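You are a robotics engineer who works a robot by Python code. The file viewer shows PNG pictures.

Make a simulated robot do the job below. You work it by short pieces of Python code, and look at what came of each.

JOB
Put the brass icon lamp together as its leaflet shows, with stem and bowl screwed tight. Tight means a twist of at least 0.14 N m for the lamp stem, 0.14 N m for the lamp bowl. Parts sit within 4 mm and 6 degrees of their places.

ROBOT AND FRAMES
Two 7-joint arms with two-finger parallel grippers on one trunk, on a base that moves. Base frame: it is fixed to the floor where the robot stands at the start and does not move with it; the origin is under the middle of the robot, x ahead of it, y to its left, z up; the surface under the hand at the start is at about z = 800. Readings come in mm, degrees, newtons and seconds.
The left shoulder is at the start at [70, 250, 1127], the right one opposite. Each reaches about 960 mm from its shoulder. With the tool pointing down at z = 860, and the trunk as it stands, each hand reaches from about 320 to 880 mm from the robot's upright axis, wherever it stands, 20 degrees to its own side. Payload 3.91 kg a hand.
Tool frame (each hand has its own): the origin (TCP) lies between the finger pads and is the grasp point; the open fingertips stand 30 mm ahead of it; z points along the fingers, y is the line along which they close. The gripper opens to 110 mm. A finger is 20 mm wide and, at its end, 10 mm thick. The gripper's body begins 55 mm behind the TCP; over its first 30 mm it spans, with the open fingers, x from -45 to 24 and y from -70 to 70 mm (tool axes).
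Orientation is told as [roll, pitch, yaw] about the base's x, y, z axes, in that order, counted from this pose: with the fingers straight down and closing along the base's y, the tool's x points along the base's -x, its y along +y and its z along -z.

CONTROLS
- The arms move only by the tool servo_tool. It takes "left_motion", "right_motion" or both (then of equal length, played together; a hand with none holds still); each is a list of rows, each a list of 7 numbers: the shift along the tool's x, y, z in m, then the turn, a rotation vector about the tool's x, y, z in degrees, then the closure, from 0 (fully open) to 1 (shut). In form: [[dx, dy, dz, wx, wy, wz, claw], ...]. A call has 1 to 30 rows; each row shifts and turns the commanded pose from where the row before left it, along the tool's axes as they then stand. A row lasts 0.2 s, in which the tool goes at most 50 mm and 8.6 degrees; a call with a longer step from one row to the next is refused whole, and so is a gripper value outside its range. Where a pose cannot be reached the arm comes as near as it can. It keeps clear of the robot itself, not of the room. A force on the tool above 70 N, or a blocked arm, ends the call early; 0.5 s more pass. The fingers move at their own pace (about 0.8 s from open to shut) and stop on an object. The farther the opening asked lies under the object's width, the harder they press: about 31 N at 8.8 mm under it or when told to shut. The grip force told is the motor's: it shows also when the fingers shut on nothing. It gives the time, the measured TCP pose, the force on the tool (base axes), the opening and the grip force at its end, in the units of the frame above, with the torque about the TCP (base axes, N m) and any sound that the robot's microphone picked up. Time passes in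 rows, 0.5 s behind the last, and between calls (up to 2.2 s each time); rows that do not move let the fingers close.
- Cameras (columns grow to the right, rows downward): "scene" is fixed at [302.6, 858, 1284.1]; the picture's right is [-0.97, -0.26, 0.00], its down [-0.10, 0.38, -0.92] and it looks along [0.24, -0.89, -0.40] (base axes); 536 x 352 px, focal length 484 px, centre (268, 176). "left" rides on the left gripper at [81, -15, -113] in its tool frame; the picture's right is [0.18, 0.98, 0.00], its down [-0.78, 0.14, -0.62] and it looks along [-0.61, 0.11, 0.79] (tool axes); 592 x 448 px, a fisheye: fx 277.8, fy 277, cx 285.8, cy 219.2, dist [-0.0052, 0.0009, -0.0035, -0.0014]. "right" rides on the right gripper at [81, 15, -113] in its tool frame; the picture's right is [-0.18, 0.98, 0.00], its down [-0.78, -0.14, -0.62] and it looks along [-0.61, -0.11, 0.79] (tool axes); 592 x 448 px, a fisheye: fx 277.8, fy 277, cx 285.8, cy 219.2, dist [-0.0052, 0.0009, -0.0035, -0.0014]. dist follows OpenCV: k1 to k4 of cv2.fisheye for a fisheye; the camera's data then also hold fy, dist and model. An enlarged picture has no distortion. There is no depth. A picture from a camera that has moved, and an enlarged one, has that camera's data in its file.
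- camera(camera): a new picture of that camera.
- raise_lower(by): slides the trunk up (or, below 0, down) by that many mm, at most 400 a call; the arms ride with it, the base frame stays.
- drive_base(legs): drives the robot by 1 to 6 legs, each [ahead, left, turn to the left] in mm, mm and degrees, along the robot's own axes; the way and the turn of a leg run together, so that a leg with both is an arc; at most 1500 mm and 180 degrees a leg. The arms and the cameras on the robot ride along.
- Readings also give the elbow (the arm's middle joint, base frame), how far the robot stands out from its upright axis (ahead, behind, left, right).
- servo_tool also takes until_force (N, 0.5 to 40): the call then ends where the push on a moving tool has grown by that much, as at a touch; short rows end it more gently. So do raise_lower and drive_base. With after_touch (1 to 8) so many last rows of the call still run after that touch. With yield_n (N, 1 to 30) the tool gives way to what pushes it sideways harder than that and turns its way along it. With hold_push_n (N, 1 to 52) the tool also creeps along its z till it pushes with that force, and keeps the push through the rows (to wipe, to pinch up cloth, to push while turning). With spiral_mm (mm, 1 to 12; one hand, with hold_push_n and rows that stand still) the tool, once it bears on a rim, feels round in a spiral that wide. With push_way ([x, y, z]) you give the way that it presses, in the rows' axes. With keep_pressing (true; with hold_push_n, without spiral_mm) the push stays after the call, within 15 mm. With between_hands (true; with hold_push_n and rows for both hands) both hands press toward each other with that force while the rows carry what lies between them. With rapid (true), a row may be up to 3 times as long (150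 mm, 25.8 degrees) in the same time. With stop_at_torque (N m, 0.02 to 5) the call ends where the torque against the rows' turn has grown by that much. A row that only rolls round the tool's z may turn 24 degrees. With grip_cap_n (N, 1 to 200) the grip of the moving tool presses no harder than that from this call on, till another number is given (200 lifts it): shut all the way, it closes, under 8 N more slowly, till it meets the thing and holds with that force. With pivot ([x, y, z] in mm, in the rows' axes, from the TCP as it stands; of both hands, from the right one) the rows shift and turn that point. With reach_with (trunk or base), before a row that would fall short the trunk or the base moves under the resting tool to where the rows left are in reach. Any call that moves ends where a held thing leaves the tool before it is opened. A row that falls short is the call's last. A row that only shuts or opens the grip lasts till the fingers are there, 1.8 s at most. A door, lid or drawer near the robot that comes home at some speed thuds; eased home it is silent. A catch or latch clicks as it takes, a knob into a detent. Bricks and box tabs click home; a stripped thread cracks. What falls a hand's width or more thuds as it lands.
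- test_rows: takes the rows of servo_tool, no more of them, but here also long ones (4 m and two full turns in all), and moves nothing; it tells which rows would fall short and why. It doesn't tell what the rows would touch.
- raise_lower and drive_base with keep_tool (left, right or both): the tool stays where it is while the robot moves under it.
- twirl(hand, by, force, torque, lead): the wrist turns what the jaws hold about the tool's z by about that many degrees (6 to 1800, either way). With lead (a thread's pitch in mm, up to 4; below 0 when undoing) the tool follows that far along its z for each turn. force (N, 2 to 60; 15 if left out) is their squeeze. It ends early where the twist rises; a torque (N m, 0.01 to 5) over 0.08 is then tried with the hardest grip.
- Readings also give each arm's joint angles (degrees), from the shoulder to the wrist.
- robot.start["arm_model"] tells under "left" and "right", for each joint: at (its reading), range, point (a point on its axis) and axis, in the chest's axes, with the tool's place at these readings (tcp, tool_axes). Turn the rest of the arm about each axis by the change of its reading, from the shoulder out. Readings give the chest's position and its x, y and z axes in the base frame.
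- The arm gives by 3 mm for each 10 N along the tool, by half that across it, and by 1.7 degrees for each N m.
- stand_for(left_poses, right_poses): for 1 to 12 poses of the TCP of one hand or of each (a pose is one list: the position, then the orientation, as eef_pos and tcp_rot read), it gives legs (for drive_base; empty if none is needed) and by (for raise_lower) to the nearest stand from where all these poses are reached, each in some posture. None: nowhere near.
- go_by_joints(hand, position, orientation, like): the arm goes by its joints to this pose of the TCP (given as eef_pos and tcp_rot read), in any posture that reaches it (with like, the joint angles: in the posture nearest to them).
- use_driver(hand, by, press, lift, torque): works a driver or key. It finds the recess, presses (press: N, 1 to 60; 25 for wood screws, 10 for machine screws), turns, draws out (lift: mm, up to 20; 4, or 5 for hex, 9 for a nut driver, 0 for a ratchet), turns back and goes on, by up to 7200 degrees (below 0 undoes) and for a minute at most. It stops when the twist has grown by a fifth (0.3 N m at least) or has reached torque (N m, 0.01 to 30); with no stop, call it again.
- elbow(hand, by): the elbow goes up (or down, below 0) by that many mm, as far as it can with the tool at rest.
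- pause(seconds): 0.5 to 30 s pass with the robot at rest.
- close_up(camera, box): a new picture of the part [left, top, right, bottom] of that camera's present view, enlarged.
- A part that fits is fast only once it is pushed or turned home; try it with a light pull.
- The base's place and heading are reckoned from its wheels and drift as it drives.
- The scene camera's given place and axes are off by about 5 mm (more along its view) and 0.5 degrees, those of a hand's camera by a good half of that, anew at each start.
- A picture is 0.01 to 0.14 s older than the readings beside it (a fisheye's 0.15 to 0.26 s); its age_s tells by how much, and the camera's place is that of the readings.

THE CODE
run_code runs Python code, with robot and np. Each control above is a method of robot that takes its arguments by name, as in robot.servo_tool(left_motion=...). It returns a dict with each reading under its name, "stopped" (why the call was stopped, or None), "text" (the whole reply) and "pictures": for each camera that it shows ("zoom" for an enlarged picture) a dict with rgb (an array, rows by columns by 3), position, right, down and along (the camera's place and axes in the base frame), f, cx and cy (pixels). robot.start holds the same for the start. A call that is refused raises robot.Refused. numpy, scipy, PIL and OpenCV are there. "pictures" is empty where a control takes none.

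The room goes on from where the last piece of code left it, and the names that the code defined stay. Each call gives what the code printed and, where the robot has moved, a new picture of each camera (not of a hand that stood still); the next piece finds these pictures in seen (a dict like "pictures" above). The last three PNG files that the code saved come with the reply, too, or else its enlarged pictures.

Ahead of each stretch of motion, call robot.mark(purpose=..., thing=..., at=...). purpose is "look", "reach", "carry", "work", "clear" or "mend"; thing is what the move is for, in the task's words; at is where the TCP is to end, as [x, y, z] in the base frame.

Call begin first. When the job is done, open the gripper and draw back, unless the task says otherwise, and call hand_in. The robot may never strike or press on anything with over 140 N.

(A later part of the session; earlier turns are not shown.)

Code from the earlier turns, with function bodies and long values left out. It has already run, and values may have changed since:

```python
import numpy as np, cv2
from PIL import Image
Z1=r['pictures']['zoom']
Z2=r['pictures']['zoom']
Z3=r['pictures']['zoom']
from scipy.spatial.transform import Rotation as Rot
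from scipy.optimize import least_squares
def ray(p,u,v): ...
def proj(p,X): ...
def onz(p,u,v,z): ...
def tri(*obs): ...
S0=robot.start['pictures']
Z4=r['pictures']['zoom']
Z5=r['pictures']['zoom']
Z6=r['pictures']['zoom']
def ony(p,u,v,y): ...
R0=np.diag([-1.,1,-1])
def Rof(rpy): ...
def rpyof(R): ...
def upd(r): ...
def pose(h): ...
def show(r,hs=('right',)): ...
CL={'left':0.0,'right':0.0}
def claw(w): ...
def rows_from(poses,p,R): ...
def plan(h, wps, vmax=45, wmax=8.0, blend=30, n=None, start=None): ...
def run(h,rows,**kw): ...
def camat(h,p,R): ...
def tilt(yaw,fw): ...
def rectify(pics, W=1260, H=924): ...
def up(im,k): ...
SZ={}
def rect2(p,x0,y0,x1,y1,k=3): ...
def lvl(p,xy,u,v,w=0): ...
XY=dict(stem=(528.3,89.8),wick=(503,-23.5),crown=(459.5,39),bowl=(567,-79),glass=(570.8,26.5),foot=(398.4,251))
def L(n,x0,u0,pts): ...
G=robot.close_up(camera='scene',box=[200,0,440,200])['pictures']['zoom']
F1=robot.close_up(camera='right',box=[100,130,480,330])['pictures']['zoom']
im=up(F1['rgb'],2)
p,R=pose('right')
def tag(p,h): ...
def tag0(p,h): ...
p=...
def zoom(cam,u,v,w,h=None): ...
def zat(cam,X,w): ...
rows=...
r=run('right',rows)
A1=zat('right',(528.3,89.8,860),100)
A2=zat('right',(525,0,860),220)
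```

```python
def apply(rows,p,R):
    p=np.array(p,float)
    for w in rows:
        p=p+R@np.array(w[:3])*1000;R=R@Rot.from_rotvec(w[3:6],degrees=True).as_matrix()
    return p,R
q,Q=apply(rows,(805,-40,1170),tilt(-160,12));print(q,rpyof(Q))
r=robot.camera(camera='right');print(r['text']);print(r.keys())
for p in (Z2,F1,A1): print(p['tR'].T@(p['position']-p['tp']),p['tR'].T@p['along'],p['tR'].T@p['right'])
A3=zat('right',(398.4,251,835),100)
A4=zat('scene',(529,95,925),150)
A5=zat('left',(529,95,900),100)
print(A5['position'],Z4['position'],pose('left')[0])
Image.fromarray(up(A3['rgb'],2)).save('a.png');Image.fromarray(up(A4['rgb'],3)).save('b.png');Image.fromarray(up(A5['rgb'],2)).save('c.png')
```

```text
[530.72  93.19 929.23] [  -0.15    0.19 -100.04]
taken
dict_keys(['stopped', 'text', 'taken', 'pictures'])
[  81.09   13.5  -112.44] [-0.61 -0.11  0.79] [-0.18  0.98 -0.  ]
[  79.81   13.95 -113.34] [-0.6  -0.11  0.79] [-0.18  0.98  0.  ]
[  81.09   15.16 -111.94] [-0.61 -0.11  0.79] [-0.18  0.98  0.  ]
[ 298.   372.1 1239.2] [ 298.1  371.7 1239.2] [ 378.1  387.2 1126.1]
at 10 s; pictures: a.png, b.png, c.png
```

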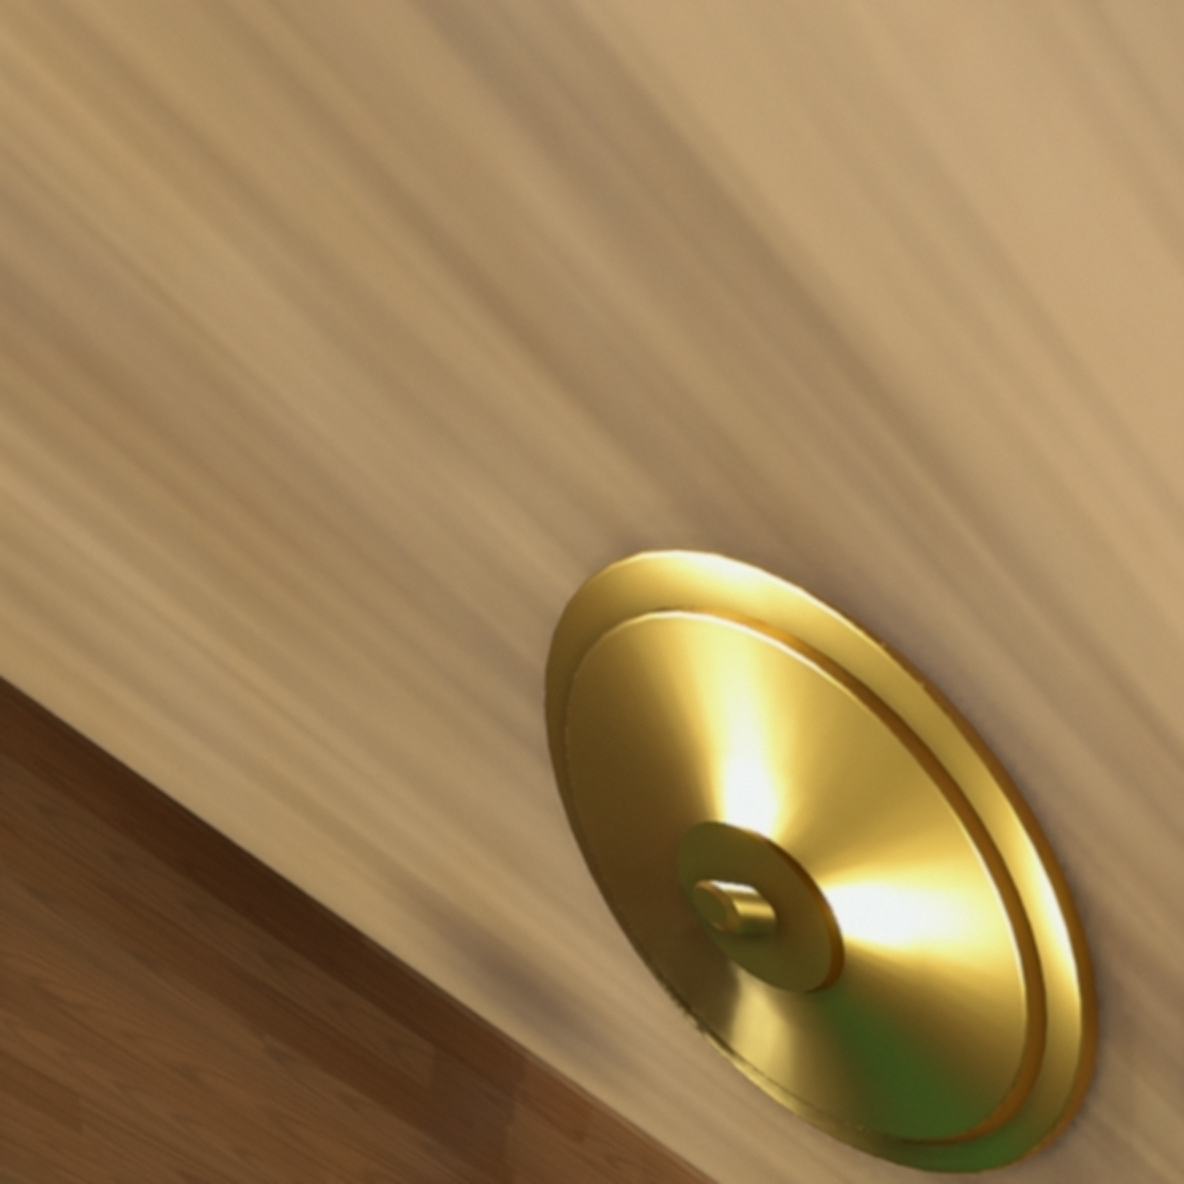

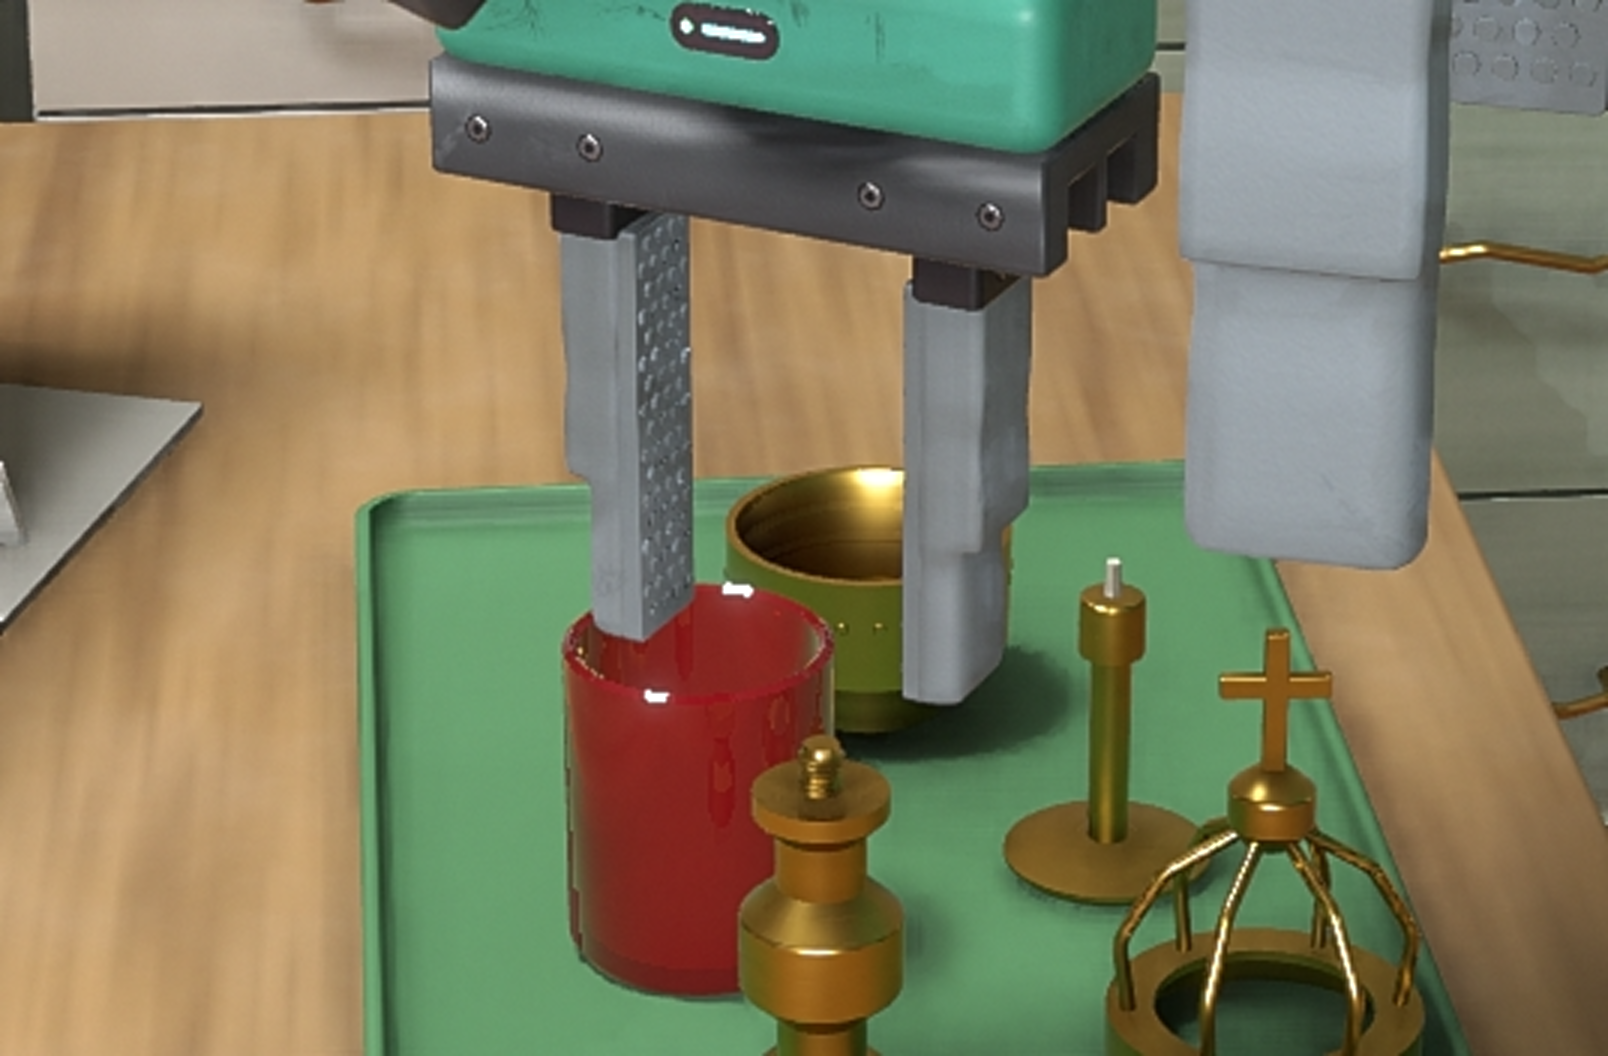

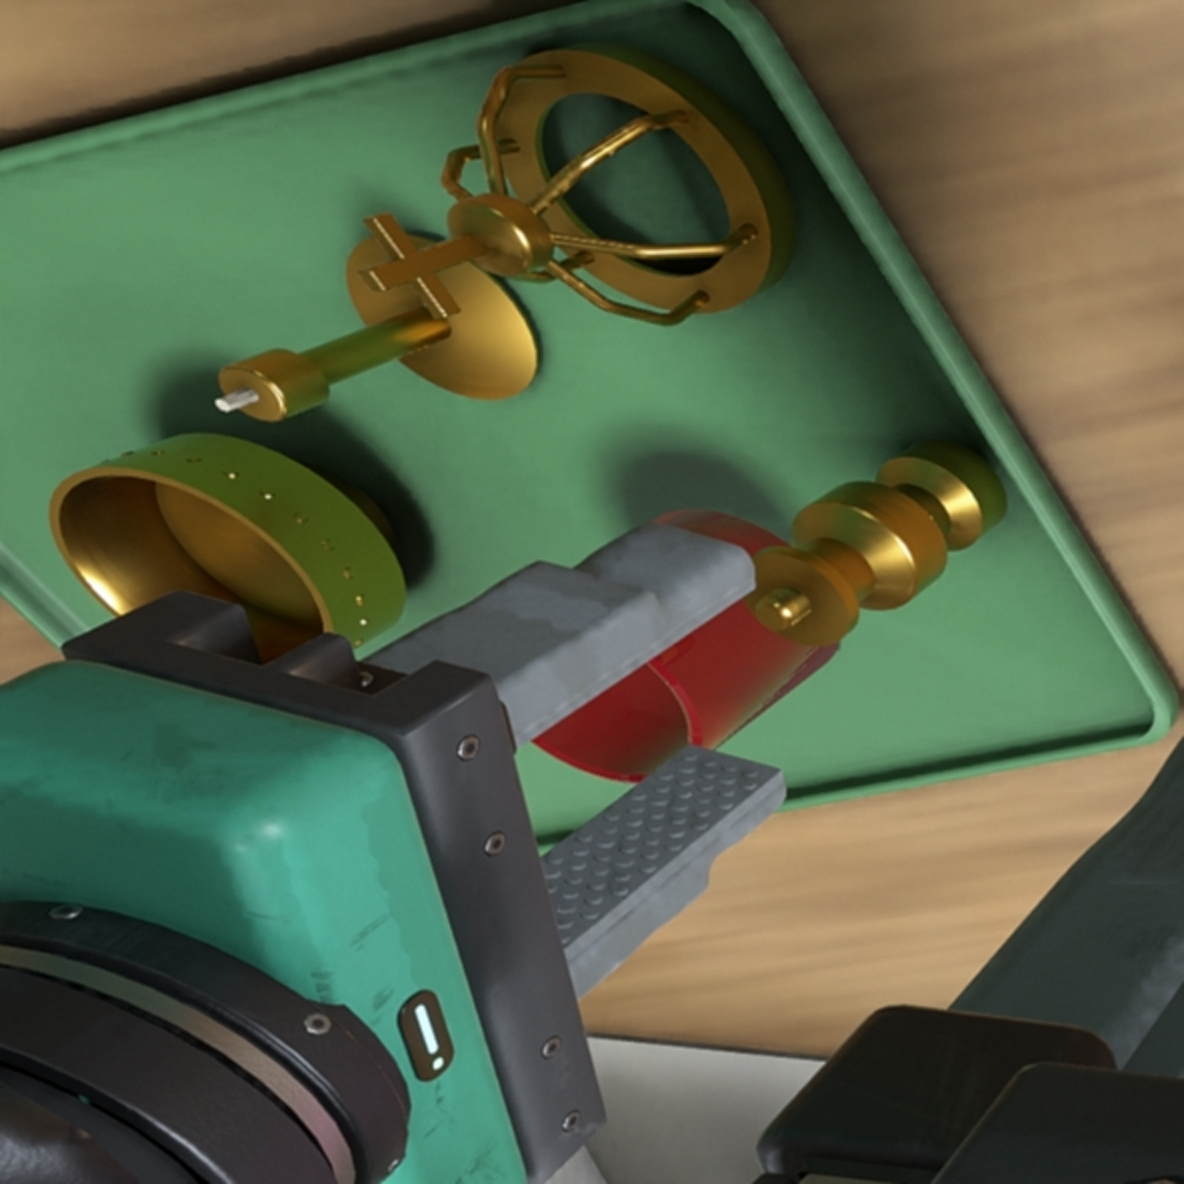

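```python
def CM(p): return np.stack([p['right'],p['down'],p['along']],1)
MNT={}
MNT['right']=(np.array([80.8,14.8,-112.8]),Rot.from_matrix([p['tR'].T@CM(p) for p in (Z2,F1,A1)]).mean().as_matrix())
MNT['left']=(np.array([80.8,-14.8,-112.8]),np.diag([1,-1,1])@MNT['right'][1]@np.diag([-1,1,1]))
def toolof(p):
    t,M=MNT[p['hand']];R=Rot.from_matrix(CM(p)@M.T).as_matrix();return p['position']-R@t,R
OBS=[];TOBS=[]
def ob(n,p,u,v,s=1.): OBS.append((n,p,u,v,s))
def tob(ref,x,p,u,v,s=1.): TOBS.append((ref,x,p,u,v,s))   # x: tool point or name
ob('stemtop',SZ['stem'],128+412/3,163/3);ob('stemtop',Z2,424.5,307.5);ob('stemtop',A1,250.5,386.5);ob('stemtop',A5,384,305.5)
ob('stemdisk',SZ['stem'],128+412/3,247/3);ob('stemdisk',A1,253,351);ob('stemdisk',Z2,421,306)
ob('wicktip',SZ['wick'],168+299/3,79);ob('wicktip',A5,110,203);ob('wicktip',Z2,229.5,296.5)
ob('wickdisk',A2,223.5,246.5);ob('wickdisk',SZ['wick'],168+290/3,745/3);ob('wickdisk',Z2,229.5,289.5)
ob('cross',SZ['crown'],128+427/3,79/3);ob('cross',A5,185,140.5);ob('cross',Z2,335,176,3)
ob('stud',Z5,274.5,65.5);ob('stud',Z4,305,358.5);ob('stud',A3,355.5,452.5)
ob('collar',Z5,273,97.5);ob('collar',Z4,315.5,352);ob('collar',A3,377.5,453.5)
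w=24.3
for x,l in [((10,w,30),[(A1,496,339),(A2,285,90.5),(A4,644/3,641/3),(A5,391.5,384)]),((10,-w,30),[(A1,41,414.5),(A2,95.5,121.5),(A4,301,700/3),(A5,378.5,295)]),((-10,w,30),[(A4,694/3,598/3),(A5,345,371.5)]),((-10,-w,30),[(A2,115.5,181)])]:
    for p,u,v in l: tob(A1,x,p,u,v)
w=55.3
for x,u,v in [((10,w,30),801,393),((10,-w,30),345,469),((-10,w,30),799,468),((-10,-w,30),374,534)]: tob(F1,x,F1,u/2,v/2)
for i,(u,v) in enumerate([(178,745),(333,727),(748,678),(938,656)]):tob(F1,i,F1,u/2,v/2)
for i,(u,v) in enumerate([(990,216),(870,195),(589,147),(477,128)]):tob(A1,i,A4,u/3,v/3)
for i,(u,v) in enumerate([(468,746),(495,843),(551,1047),(571,1120)]):tob(A1,i,A5,u/2,v/2)
COR={h:np.zeros(6) for h in('scene','left','right')};STN={}
def key(p): return (p['hand'],*np.round(p['position'],1))
def fix(p,C=None,S=None):
    C=COR if C is None else C;S=STN if S is None else S
    c=C[p['hand']];M=CM(p);q=dict(p);s=S.get(key(p),np.zeros(6))
    T=Rot.from_rotvec(s[3:],degrees=True).as_matrix();M=T@M
    q['position']=p['position']+M@c[:3]+s[:3];M=M@Rot.from_rotvec(c[3:],degrees=True).as_matrix()
    q['right'],q['down'],q['along']=M.T;return q
def toolfix(p,S=None):
    S=STN if S is None else S
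    t,R=toolof(p);s=S.get(key(p),np.zeros(6));T=Rot.from_rotvec(s[3:],degrees=True).as_matrix()
    return p['position']+s[:3]+T@(t-p['position']),T@R
VERT=[('stemtop','stemdisk'),('wicktip','wickdisk'),('stud','collar')]
def bundle(verbose=True):
    global COR,STN,PT,SCR
    names=sorted({o[0] for o in OBS});keys=sorted({key(p) for p in [o[1] for o in OBS]+[o[0] for o in TOBS]+[o[2] for o in TOBS] if p['hand']!='scene'})
    X0=[tri(*[o[1:4] for o in OBS if o[0]==n])[0] for n in names]
    def un(x):
        C={h:x[6*i:6*i+6] for i,h in enumerate(('scene','left','right'))};k=18
        S={q:x[k+6*i:k+6*i+6] for i,q in enumerate(keys)};k+=6*len(keys)
        P={n:x[k+3*i:k+3*i+3] for i,n in enumerate(names)};return C,S,P,x[-4:]
    def res(x,rep=False):
        C,S,P,s=un(x);r=[]
        for n,p,u,v,sg in OBS:
            q=fix(p,C,S);d=(P[n]-q['position'])@q['along'];e=(proj(q,P[n])[0]-[u,v])*d/p['f'];r+=list(e/np.hypot(.12,sg*.7*d/p['f']))
            if rep and np.abs(e).max()>.5:print(n,p['hand'],e)
        for ref,t,p,u,v,sg in TOBS:
            sd=.5
            if isinstance(t,int): t=[s[0],[-s[2],-s[3],s[3],s[2]][t],s[1]];sd=.15
            a,R=toolfix(ref,S);X=a+R@t;q=fix(p,C,S);d=(X-q['position'])@q['along'];e=(proj(q,X)[0]-[u,v])*d/p['f'];r+=list(e/np.hypot(sd,sg*.7*d/p['f']))
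            if rep and np.abs(e).max()>.7:print(t,p['hand'],e)
        r+=list(C['scene']/[4,4,7,.4,.4,.4])+list(C['left']/[2,2,3,.25,.25,.25])+list(C['right']/[2,2,3,.25,.25,.25])
        for v in S.values():r+=list(v/[.7,.7,.7,.1,.1,.1])
        for a,b in VERT:r+=list((P[a]-P[b])[:2]/.05)
        return np.array(r)
    o=least_squares(res,np.r_[np.zeros(18+6*len(keys)),np.ravel(X0),22,-60,45,25],loss='soft_l1')
    COR,STN,PT,SCR=un(o.x)
    if verbose:
        res(o.x,True);print('cost',o.cost,len(o.fun));print(COR);print(list(STN.values()));print(PT,SCR)
bundle()
print('tool now',toolfix(A1)[0],rpyof(toolfix(A1)[1]),toolof(A1)[0],pose('right')[0])
```

```text
stemtop left [-0.07  1.23]
wicktip right [0.38 0.52]
cross right [ 0.86 -0.35]
(10, -24.3, 30) scene [-0.2  -1.03]
(-10, 24.3, 30) scene [ 0.85 -0.47]
(10, -55.3, 30) right [ 0.07 -0.71]
(-10, -55.3, 30) right [ 0.   -1.02]
cost 19.237509568163343 152
{'scene': array([ 0.44,  0.7 ,  6.68, -0.17,  0.1 , -0.08]), 'left': array([ 0.01, -0.56,  2.37,  0.02, -0.15,  0.16]), 'right': array([ 0.41, -1.45, -3.98, -0.03, -0.02, -0.02])}
[array([ 0.  , -0.02, -0.11, -0.  ,  0.  , -0.03]), array([ 0.01,  0.03, -0.01,  0.  ,  0.  ,  0.  ]), array([ 0.13,  1.22,  0.17,  0.09, -0.01,  0.03]), array([-0.13, -0.99, -0.01, -0.03,  0.02,  0.01]), array([ 0., -0.,  0., -0., -0., -0.])]
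{'collar': array([397.69, 251.27, 830.35]), 'cross': array([456.75,  43.18, 888.05]), 'stemdisk': array([525.76,  93.97, 872.37]), 'stemtop': array([525.74,  93.97, 881.48]), 'stud': array([397.69, 251.26, 841.06]), 'wickdisk': array([500.9 , -20.46, 806.08]), 'wicktip': array([500.89, -20.46, 868.18])} [ 23.04 -63.23  45.94  25.16]
tool now [529.64  93.99 930.03] [  -0.19    0.15 -100.23] [529.8   95.05 929.98] [529.6  94.8 930.8]
at 10 s; pictures: none, as the robot has not moved
```

```python
def now(h,X=None,w=110):
    p=zat(h,pose(h)[0]+pose(h)[1]@[0,0,15] if X is None else X,w);return p
t,R=toolfix(A1)
rows=plan('right',[((525.8,94,895),Rof([0,0,-100]),claw(44)),((525.8,94,855),None,claw(42))],vmax=25,start=(t,R,CL['right']),blend=10)
r=run('right',rows);show(r)
B1=now('right');print(toolof(B1)[0],rpyof(toolof(B1)[1]))
def circ(c,r,R=np.eye(3),n=48):
    a=np.linspace(0,2*np.pi,n,endpoint=False);return np.array(c)+np.stack([r*np.cos(a),r*np.sin(a),0*a],1)@R.T
def draw(p,sets,k=2):
    im=up(p['rgb'],k).copy();q=fix(p)
    for X,col in sets:
        for u,v in proj(q,X)*k:
            if abs(u)<5000 and abs(v)<5000: cv2.circle(im,(int(u),int(v)),2,col,-1)
    return im
RED=(255,0,0);BLU=(0,80,255);CY=(0,255,255)
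t,R=toolof(B1)
Image.fromarray(draw(B1,[(circ([*t[:2],872.4],12),RED),(circ([*t[:2],848.4],14.5),RED)])).save('a.png')
B2=zat('scene',t,90);Image.fromarray(up(B2['rgb'],2)).save('b.png')
```

```text
t 11.0 stopped: None
right {'eef_pos': [526.0, 91.8, 857.1], 'tcp_rot': [-0.1, 0.0, -100.1], 'contact_force': [-0.8, 0.2, -0.8], 'wrist_torque': [-0.01, 0.01, 0.0], 'gripper_width': 42.1, 'grip_force': 0.1, 'joint angles': [89.4, 5.7, -100.8, 90.4, -90.8, 79.1, 5.0], 'elbow': [468.8, -265.4, 1119.7]}
  > right joints allow a turn about the tool's z of: [170.0, -170.0]
[526.73  91.99 856.95] [  -0.     -0.03 -100.11]
at 11 s; pictures: scene, right, a.png, b.png
```

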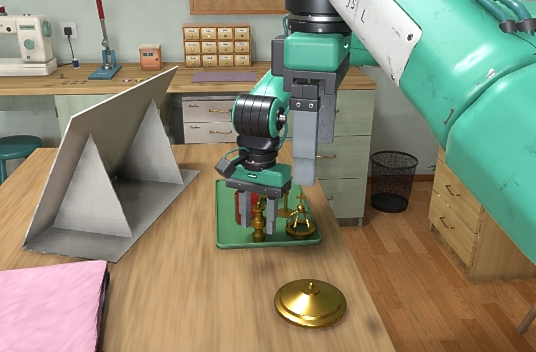

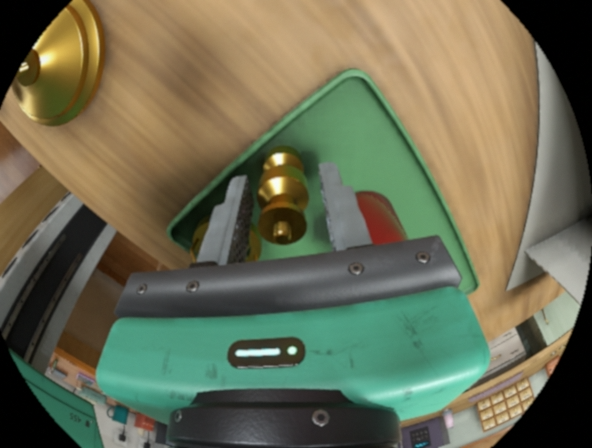

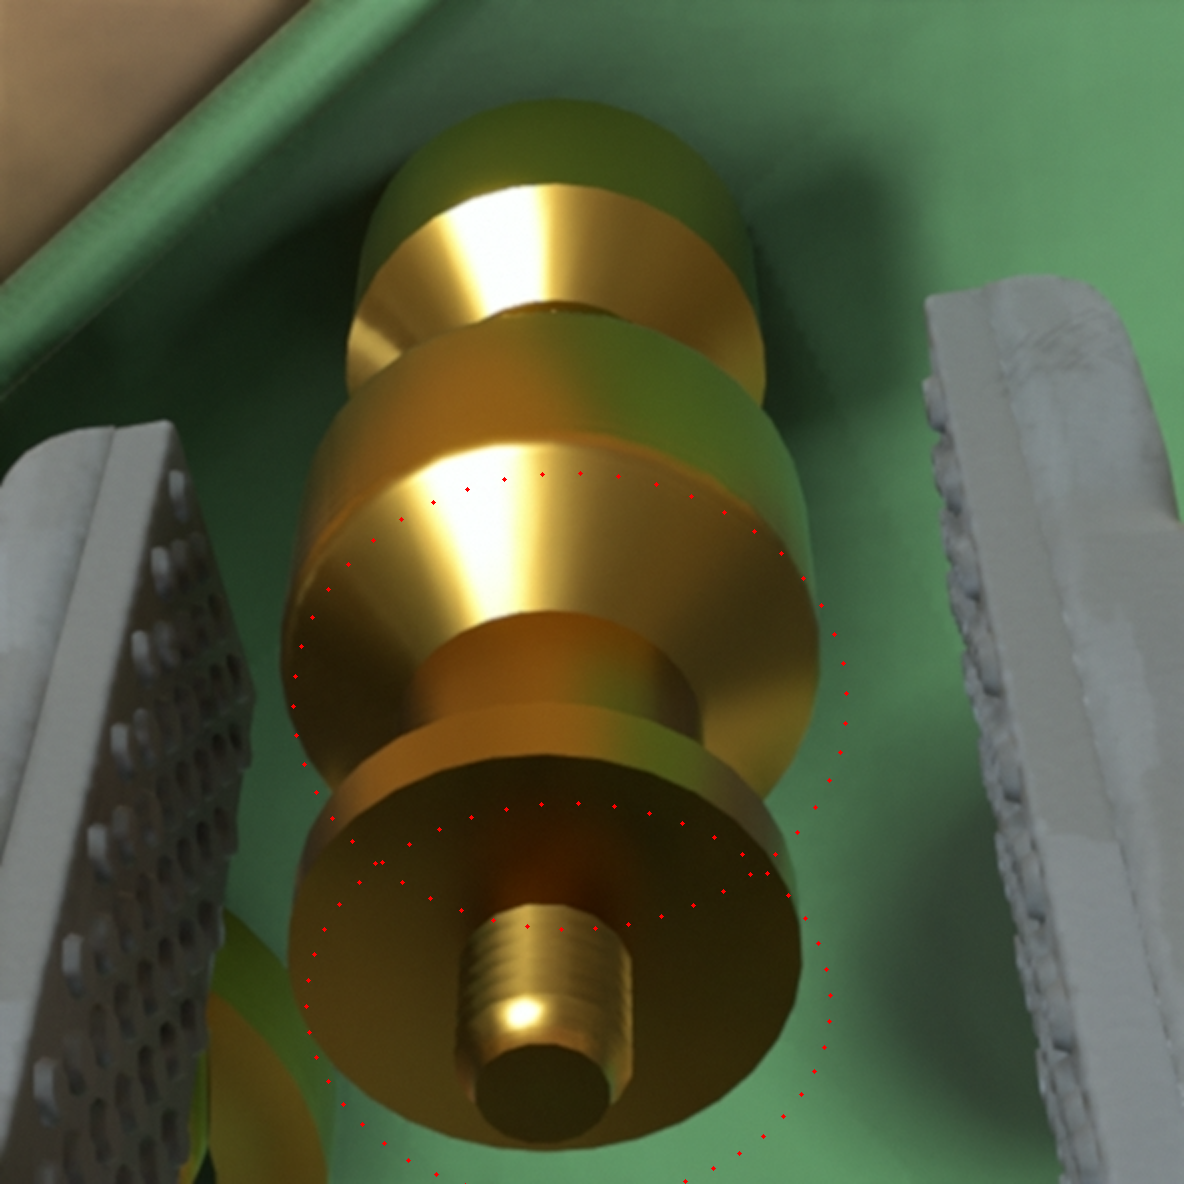

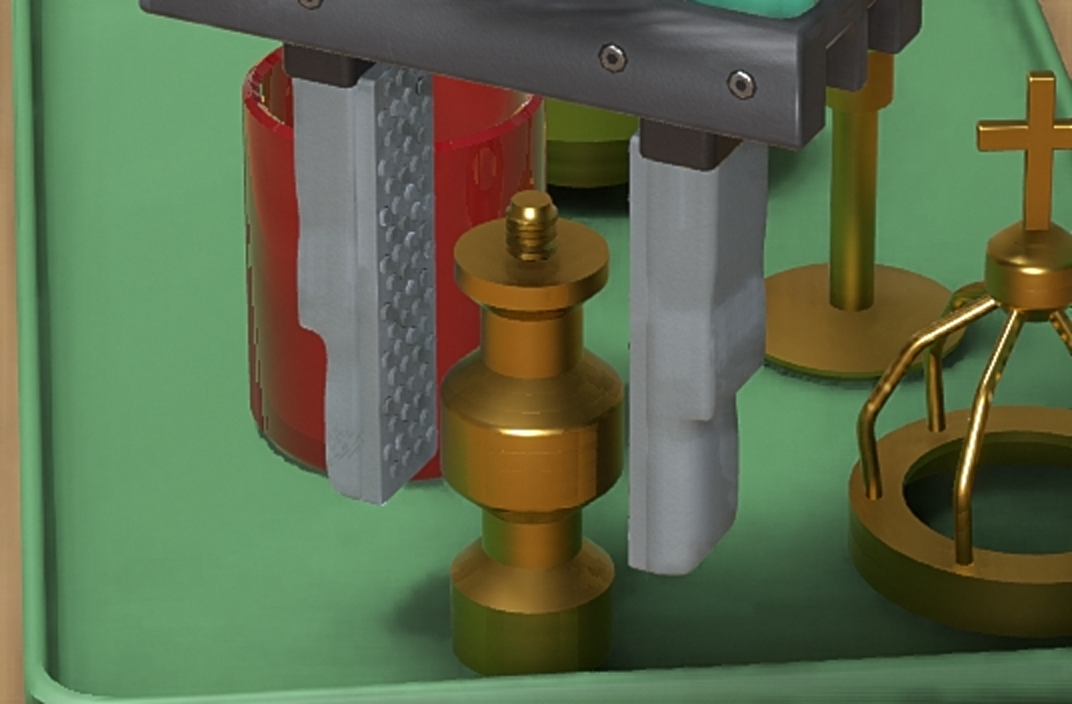

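```python
ob('stemtop',B1,543/2,1092/2)
tob(B1,0,B2,741/2,84/2);tob(B1,1,B2,612/2,58/2)
w=21.35
tob(B1,(10,w,30),B1,926/2,297/2);tob(B1,(10,-w,30),B1,171/2,419/2);tob(B1,(10,w,30),B2,383/2,505/2);tob(B1,(10,-w,30),B2,630/2,569/2)
bundle()
t,R=toolfix(B1);print(t,PT['stemtop'])
d=np.r_[PT['stemtop'][:2]-t[:2],-1.0];print(d)
def nudge(h,d,c=None,n=2,hold=0,**kw):
    R=pose(h)[1];c0=CL[h];c=c0 if c is None else c
    rows=[[*map(float,R.T@np.array(d,float)/1000/n),0,0,0,c0+(c-c0)*(i+1)/n] for i in range(n)]+[[0,0,0,0,0,0,c]]*hold
    return run(h,rows,**kw)
r=nudge('right',d,claw(35));show(r)
B3=now('right');t,R=toolof(B3);print(t)
Image.fromarray(draw(B3,[(circ([*t[:2],PT['stemdisk'][2]],12),RED),(circ([*t[:2],PT['stemdisk'][2]-24],14.5),RED)])).save('a.png')
```

```text
stemtop scene [-0.05  0.62]
stemtop left [0.09 0.98]
wicktip right [0.42 0.59]
cross right [ 1.22 -0.3 ]
stemtop right [-0.06  1.01]
(10, -24.3, 30) scene [-0.14 -0.78]
(-10, 24.3, 30) scene [ 0.78 -0.35]
(-10, 24.3, 30) left [-0.73 -0.04]
(10, -55.3, 30) right [ 0.04 -0.72]
(-10, -55.3, 30) right [-0.04 -1.01]
(10, -21.35, 30) scene [-0.09 -0.74]
cost 31.263535683186475 172
{'scene': array([ 0.27, -0.36,  9.3 , -0.23,  0.09, -0.13]), 'left': array([-0.2 , -0.02,  3.43,  0.07, -0.19,  0.14]), 'right': array([ 0.2 , -1.61, -3.8 , -0.08,  0.03, -0.04])}
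[array([ 0.05,  0.09, -0.13,  0.01,  0.01, -0.03]), array([ 0.02, -0.1 ,  0.03, -0.02, -0.  , -0.  ]), array([ 0.19,  1.46,  0.16,  0.1 , -0.02,  0.03]), array([-0.23, -0.05, -0.15, -0.03,  0.01, -0.04]), array([-0.05, -0.76,  0.09, -0.01, -0.01,  0.06]), array([ 0.,  0.,  0.,  0., -0.,  0.])]
{'collar': array([398.25, 250.86, 830.94]), 'cross': array([457.2 ,  43.69, 888.39]), 'stemdisk': array([526.02,  94.23, 872.61]), 'stemtop': array([526.01,  94.22, 881.2 ]), 'stud': array([398.25, 250.84, 841.62]), 'wickdisk': array([501.33, -20.14, 806.32]), 'wicktip': array([501.33, -20.14, 868.27])} [ 23.42 -63.28  45.67  25.01]
[526.42  91.9  856.85] [526.01  94.22 881.2 ]
[-0.41  2.32 -1.  ]
t 11.7 stopped: None
right {'eef_pos': [524.7, 95.0, 855.6], 'tcp_rot': [0.4, 0.1, -100.2], 'contact_force': [-0.4, 0.6, -0.9], 'wrist_torque': [-0.02, -0.01, 0.05], 'gripper_width': 34.9, 'grip_force': 0.1, 'joint angles': [89.4, 5.3, -100.9, 90.4, -91.3, 78.8, 5.4], 'elbow': [470.3, -267.9, 1117.1]}
  > right joints allow a turn about the tool's z of: [170.0, -170.0]
[525.35  95.88 856.31]
at 12 s; pictures: scene, right, a.png
```

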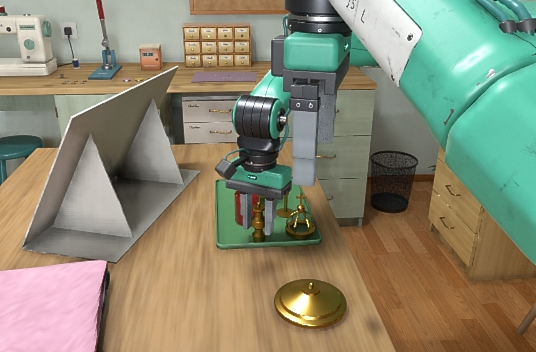

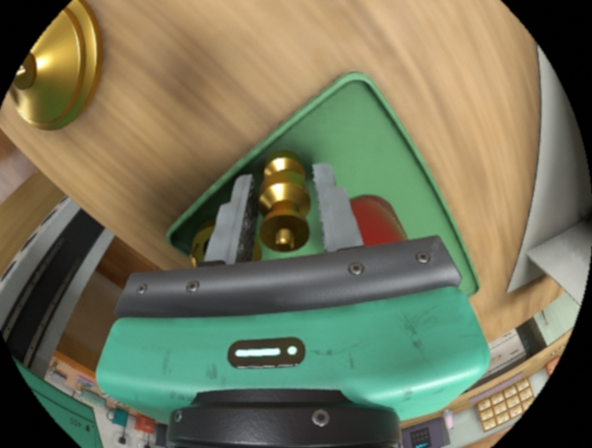

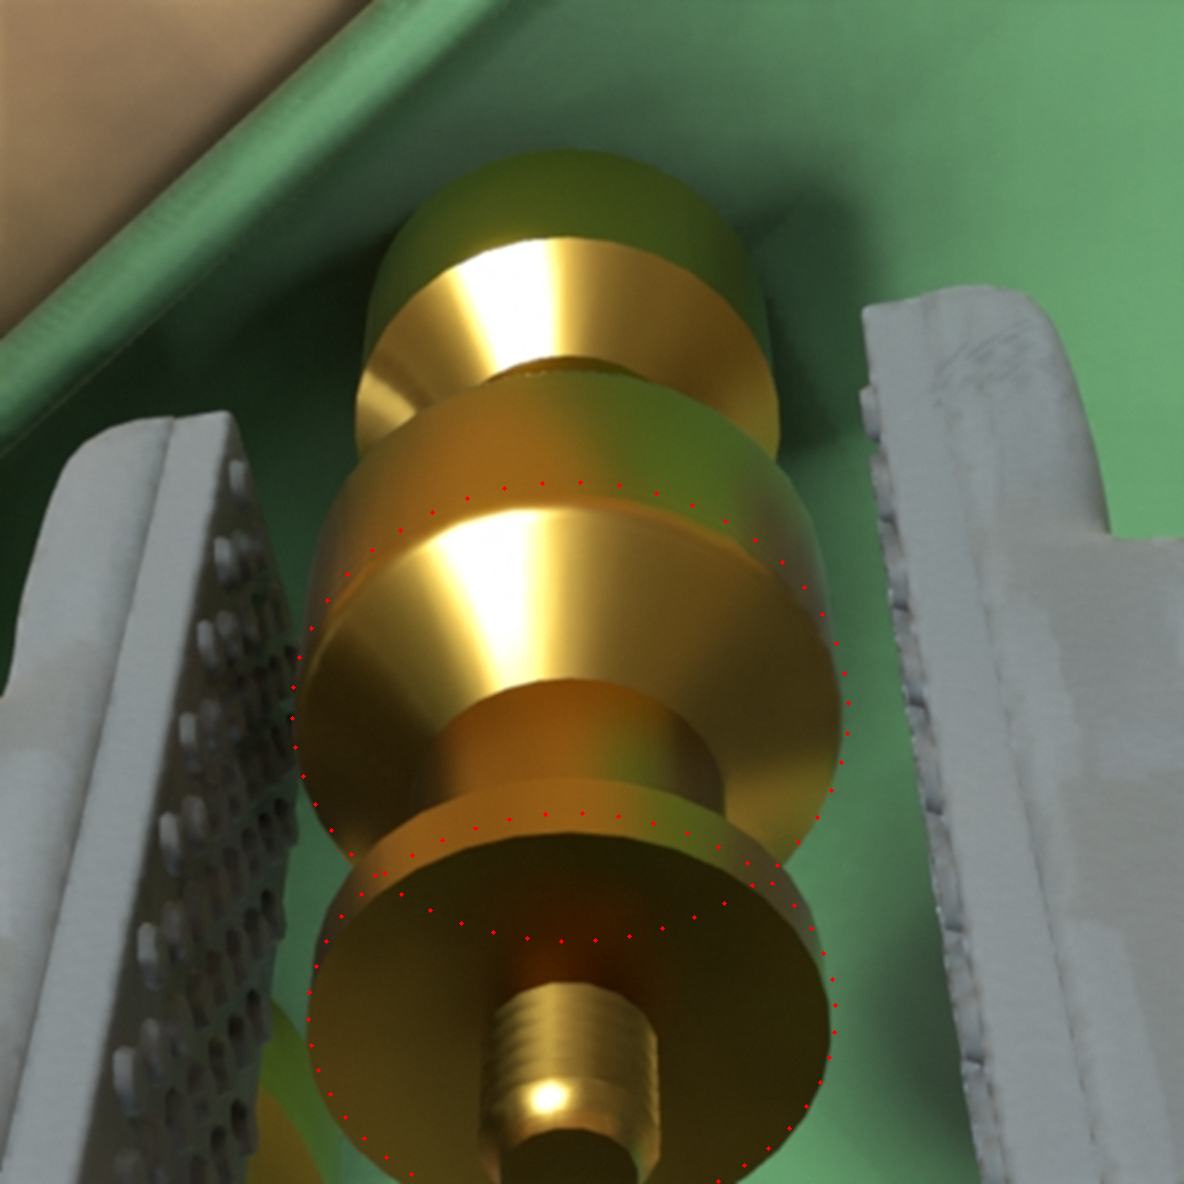

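```python
R=pose('right')[1]
rows=[[*(R.T@[0,-.0007,0]),0,0,0,claw(35)],[0,0,0,0,0,0,claw(30)],[0,0,0,0,0,0,claw(20)]]
r=run('right',[[float(x) for x in w] for w in rows]);show(r)
B4=now('right',w=130);t,R=toolof(B4);print(t)
zd=t[2]-PT['stemdisk'][2];print('disk tool z',zd)
Image.fromarray(draw(B4,[(circ(t+R@[0,0,zd],12,R),RED),(circ(t+R@[0,0,zd+24],14.5,R),RED),(circ(t+R@[0,0,zd+70],13,R),BLU)])).save('a.png')
def leanR(phi,th): # fingers toward azimuth phi, th from vertical, camera beneath
    return Rot.from_euler('z',phi,degrees=True).as_matrix()@Rot.from_euler('y',-th,degrees=True).as_matrix()@R0
FOOT=PT['collar'].copy()
for phi,th in[(-45,50),(-60,50),(-75,50),(-90,50),(-120,50)]:
    Rl=leanR(phi,th);a=np.array([np.cos(np.radians(phi)),np.sin(np.radians(phi)),0])
    tip=FOOT-a*32+[0,0,15];p=tip-Rl[:,2]*30
    rows=plan('left',[(p-a*25+[0,0,60],Rl,claw(40)),(p,None,None)])
    print(phi,p,len(rows),robot.test_rows(left_motion=rows)['text'])
```

```text
t 12.4 stopped: None
right {'eef_pos': [525.1, 94.5, 855.5], 'tcp_rot': [0.3, 0.0, -100.1], 'contact_force': [-0.9, 0.0, 0.2], 'wrist_torque': [0.03, -0.03, 0.05], 'gripper_width': 28.5, 'grip_force': 27.3, 'joint angles': [89.3, 5.4, -101.0, 90.3, -91.3, 78.8, 5.3], 'elbow': [466.9, -269.5, 1117.0]}
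  > right joints allow a turn about the tool's z of: [170.0, -170.0]
[525.02  94.23 854.14]
disk tool z -18.474437588207365
-45 [359.38 289.73 865.22] 13 left hand would fall short: row 6, 7, 8, 9, 10, 11, 12, 13 (row 6: joint 4 at its end (1 is at the shoulder); short by 17.0 mm and 5.0 degrees; the last pose is in reach with the trunk moved by 50.0 mm; with reach_with the robot looks for a place from which the rows are in reach)
-60 [370.76 298.47 865.22] 14 every row is in reach
-75 [384.02 303.96 865.22] 15 every row is in reach
-90 [398.25 305.84 865.22] 17 every row is in reach
-120 [425.75 298.47 865.22] 20 every row is in reach
at 12 s; pictures: scene, right, a.png
```

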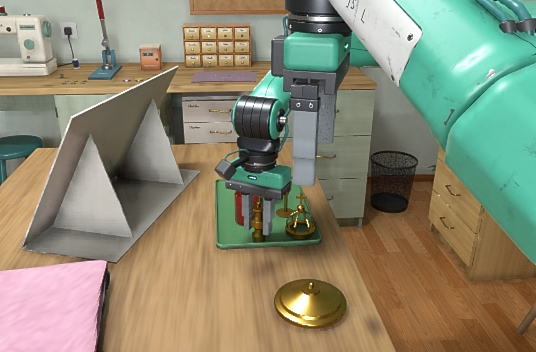

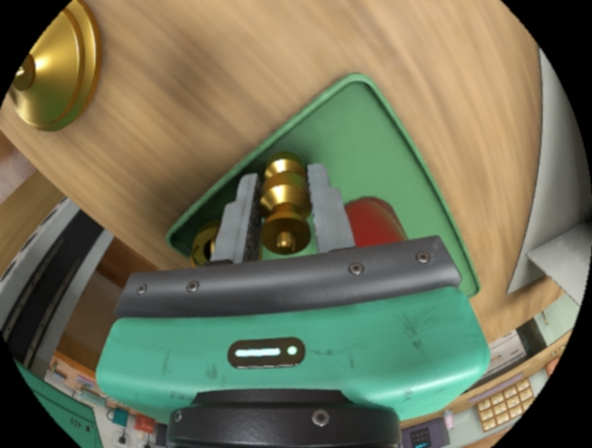

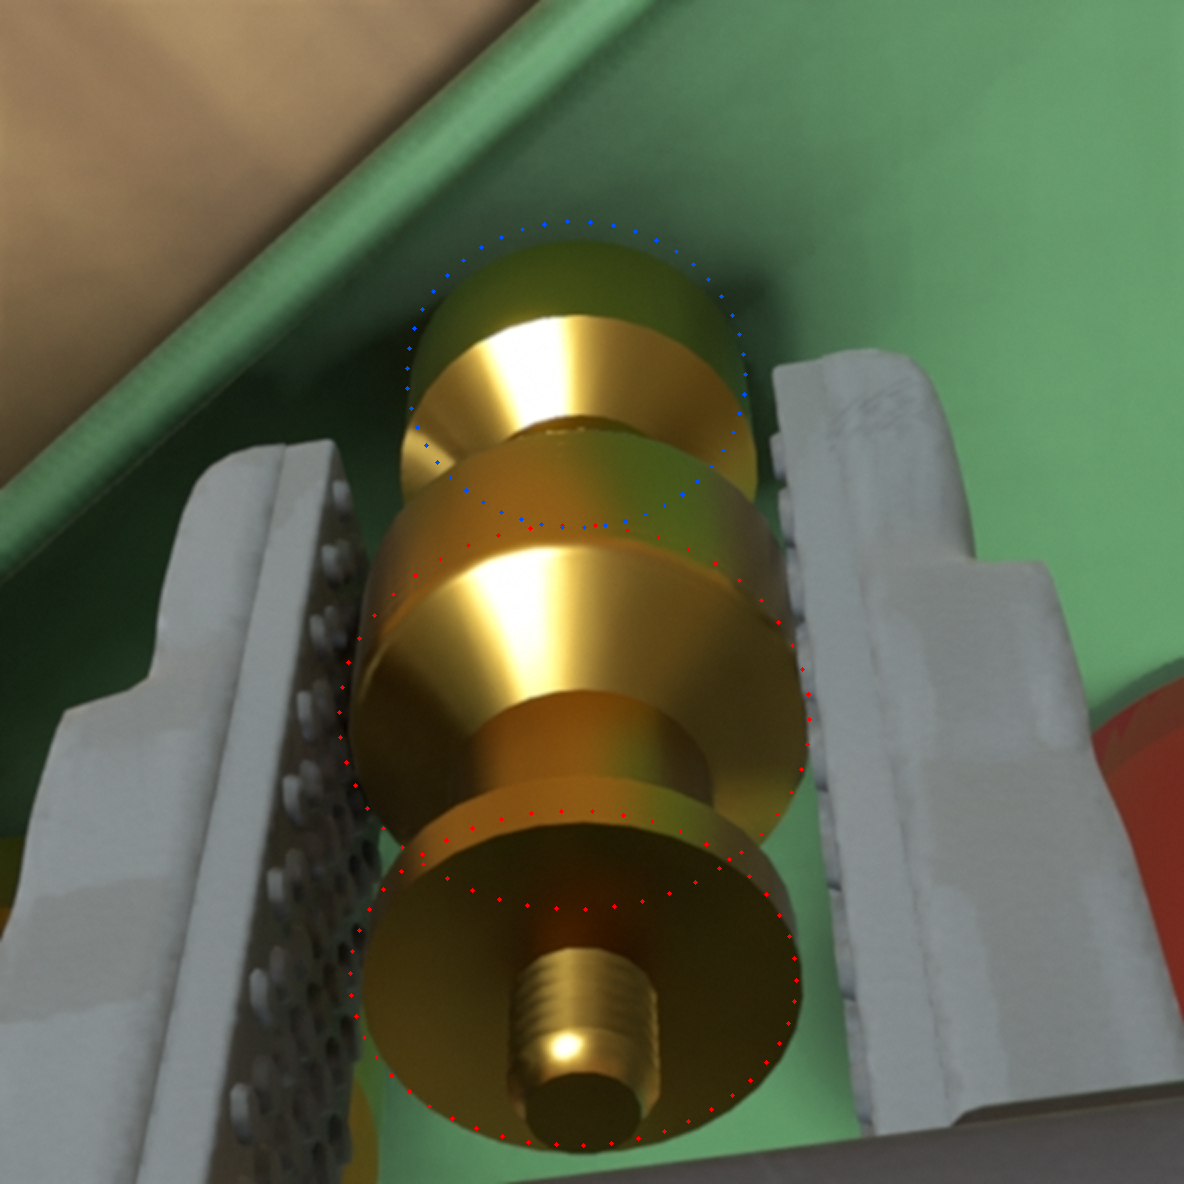

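```python
PHI,TH=-63,52
Rl=leanR(PHI,TH);AL=np.array([np.cos(np.radians(PHI)),np.sin(np.radians(PHI)),0])
edgept=np.r_[FOOT[:2],816.3]-AL*32
pl=edgept-Rl@[10,0,30];print(pl)
rows=plan('left',[(pl-AL*20+[0,0,70],Rl,claw(44)),(pl+[0,0,12],None,None)],vmax=42,wmax=7.5)
print(len(rows),robot.test_rows(left_motion=rows)['text'])
robot.mark(purpose='reach',thing='lamp foot',at=[round(float(x)) for x in pl])
r=run('left',rows);show(r,('left','right'))
C1=zat('left',FOOT,130);print(toolof(C1)[0])
Image.fromarray(draw(C1,[(circ(PT['collar'],14),RED),(circ(PT['stud'],3,n=12),RED)])).save('a.png')
C2=zat('scene',FOOT+[0,20,20],130);Image.fromarray(up(C2['rgb'],2)).save('b.png')
```

```text
[375.79 294.95 842.65]
15 every row is in reach
t 16.4 stopped: None
left {'eef_pos': [376.1, 292.6, 855.3], 'tcp_rot': [0.3, -51.9, -63.0], 'contact_force': [0.0, -0.7, 0.3], 'wrist_torque': [-0.03, -0.02, 0.02], 'gripper_width': 45.1, 'grip_force': 0.0, 'joint angles': [76.0, 95.0, -108.3, 135.5, 107.3, -21.4, -50.2], 'elbow': [54.5, 651.2, 1128.0]}
right {'eef_pos': [525.3, 94.1, 855.5], 'tcp_rot': [0.3, 0.1, -100.2], 'contact_force': [-0.2, -0.3, 0.2], 'wrist_torque': [-0.01, -0.01, -0.03], 'gripper_width': 28.6, 'grip_force': 27.1, 'joint angles': [89.1, 5.3, -101.1, 90.1, -91.4, 78.7, 5.2], 'elbow': [470.7, -268.7, 1121.5]}
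  > left joints allow a turn about the tool's z of: [120.0, -220.0]
[375.85 292.45 856.66]
at 16 s; pictures: scene, left, a.png, b.png
```

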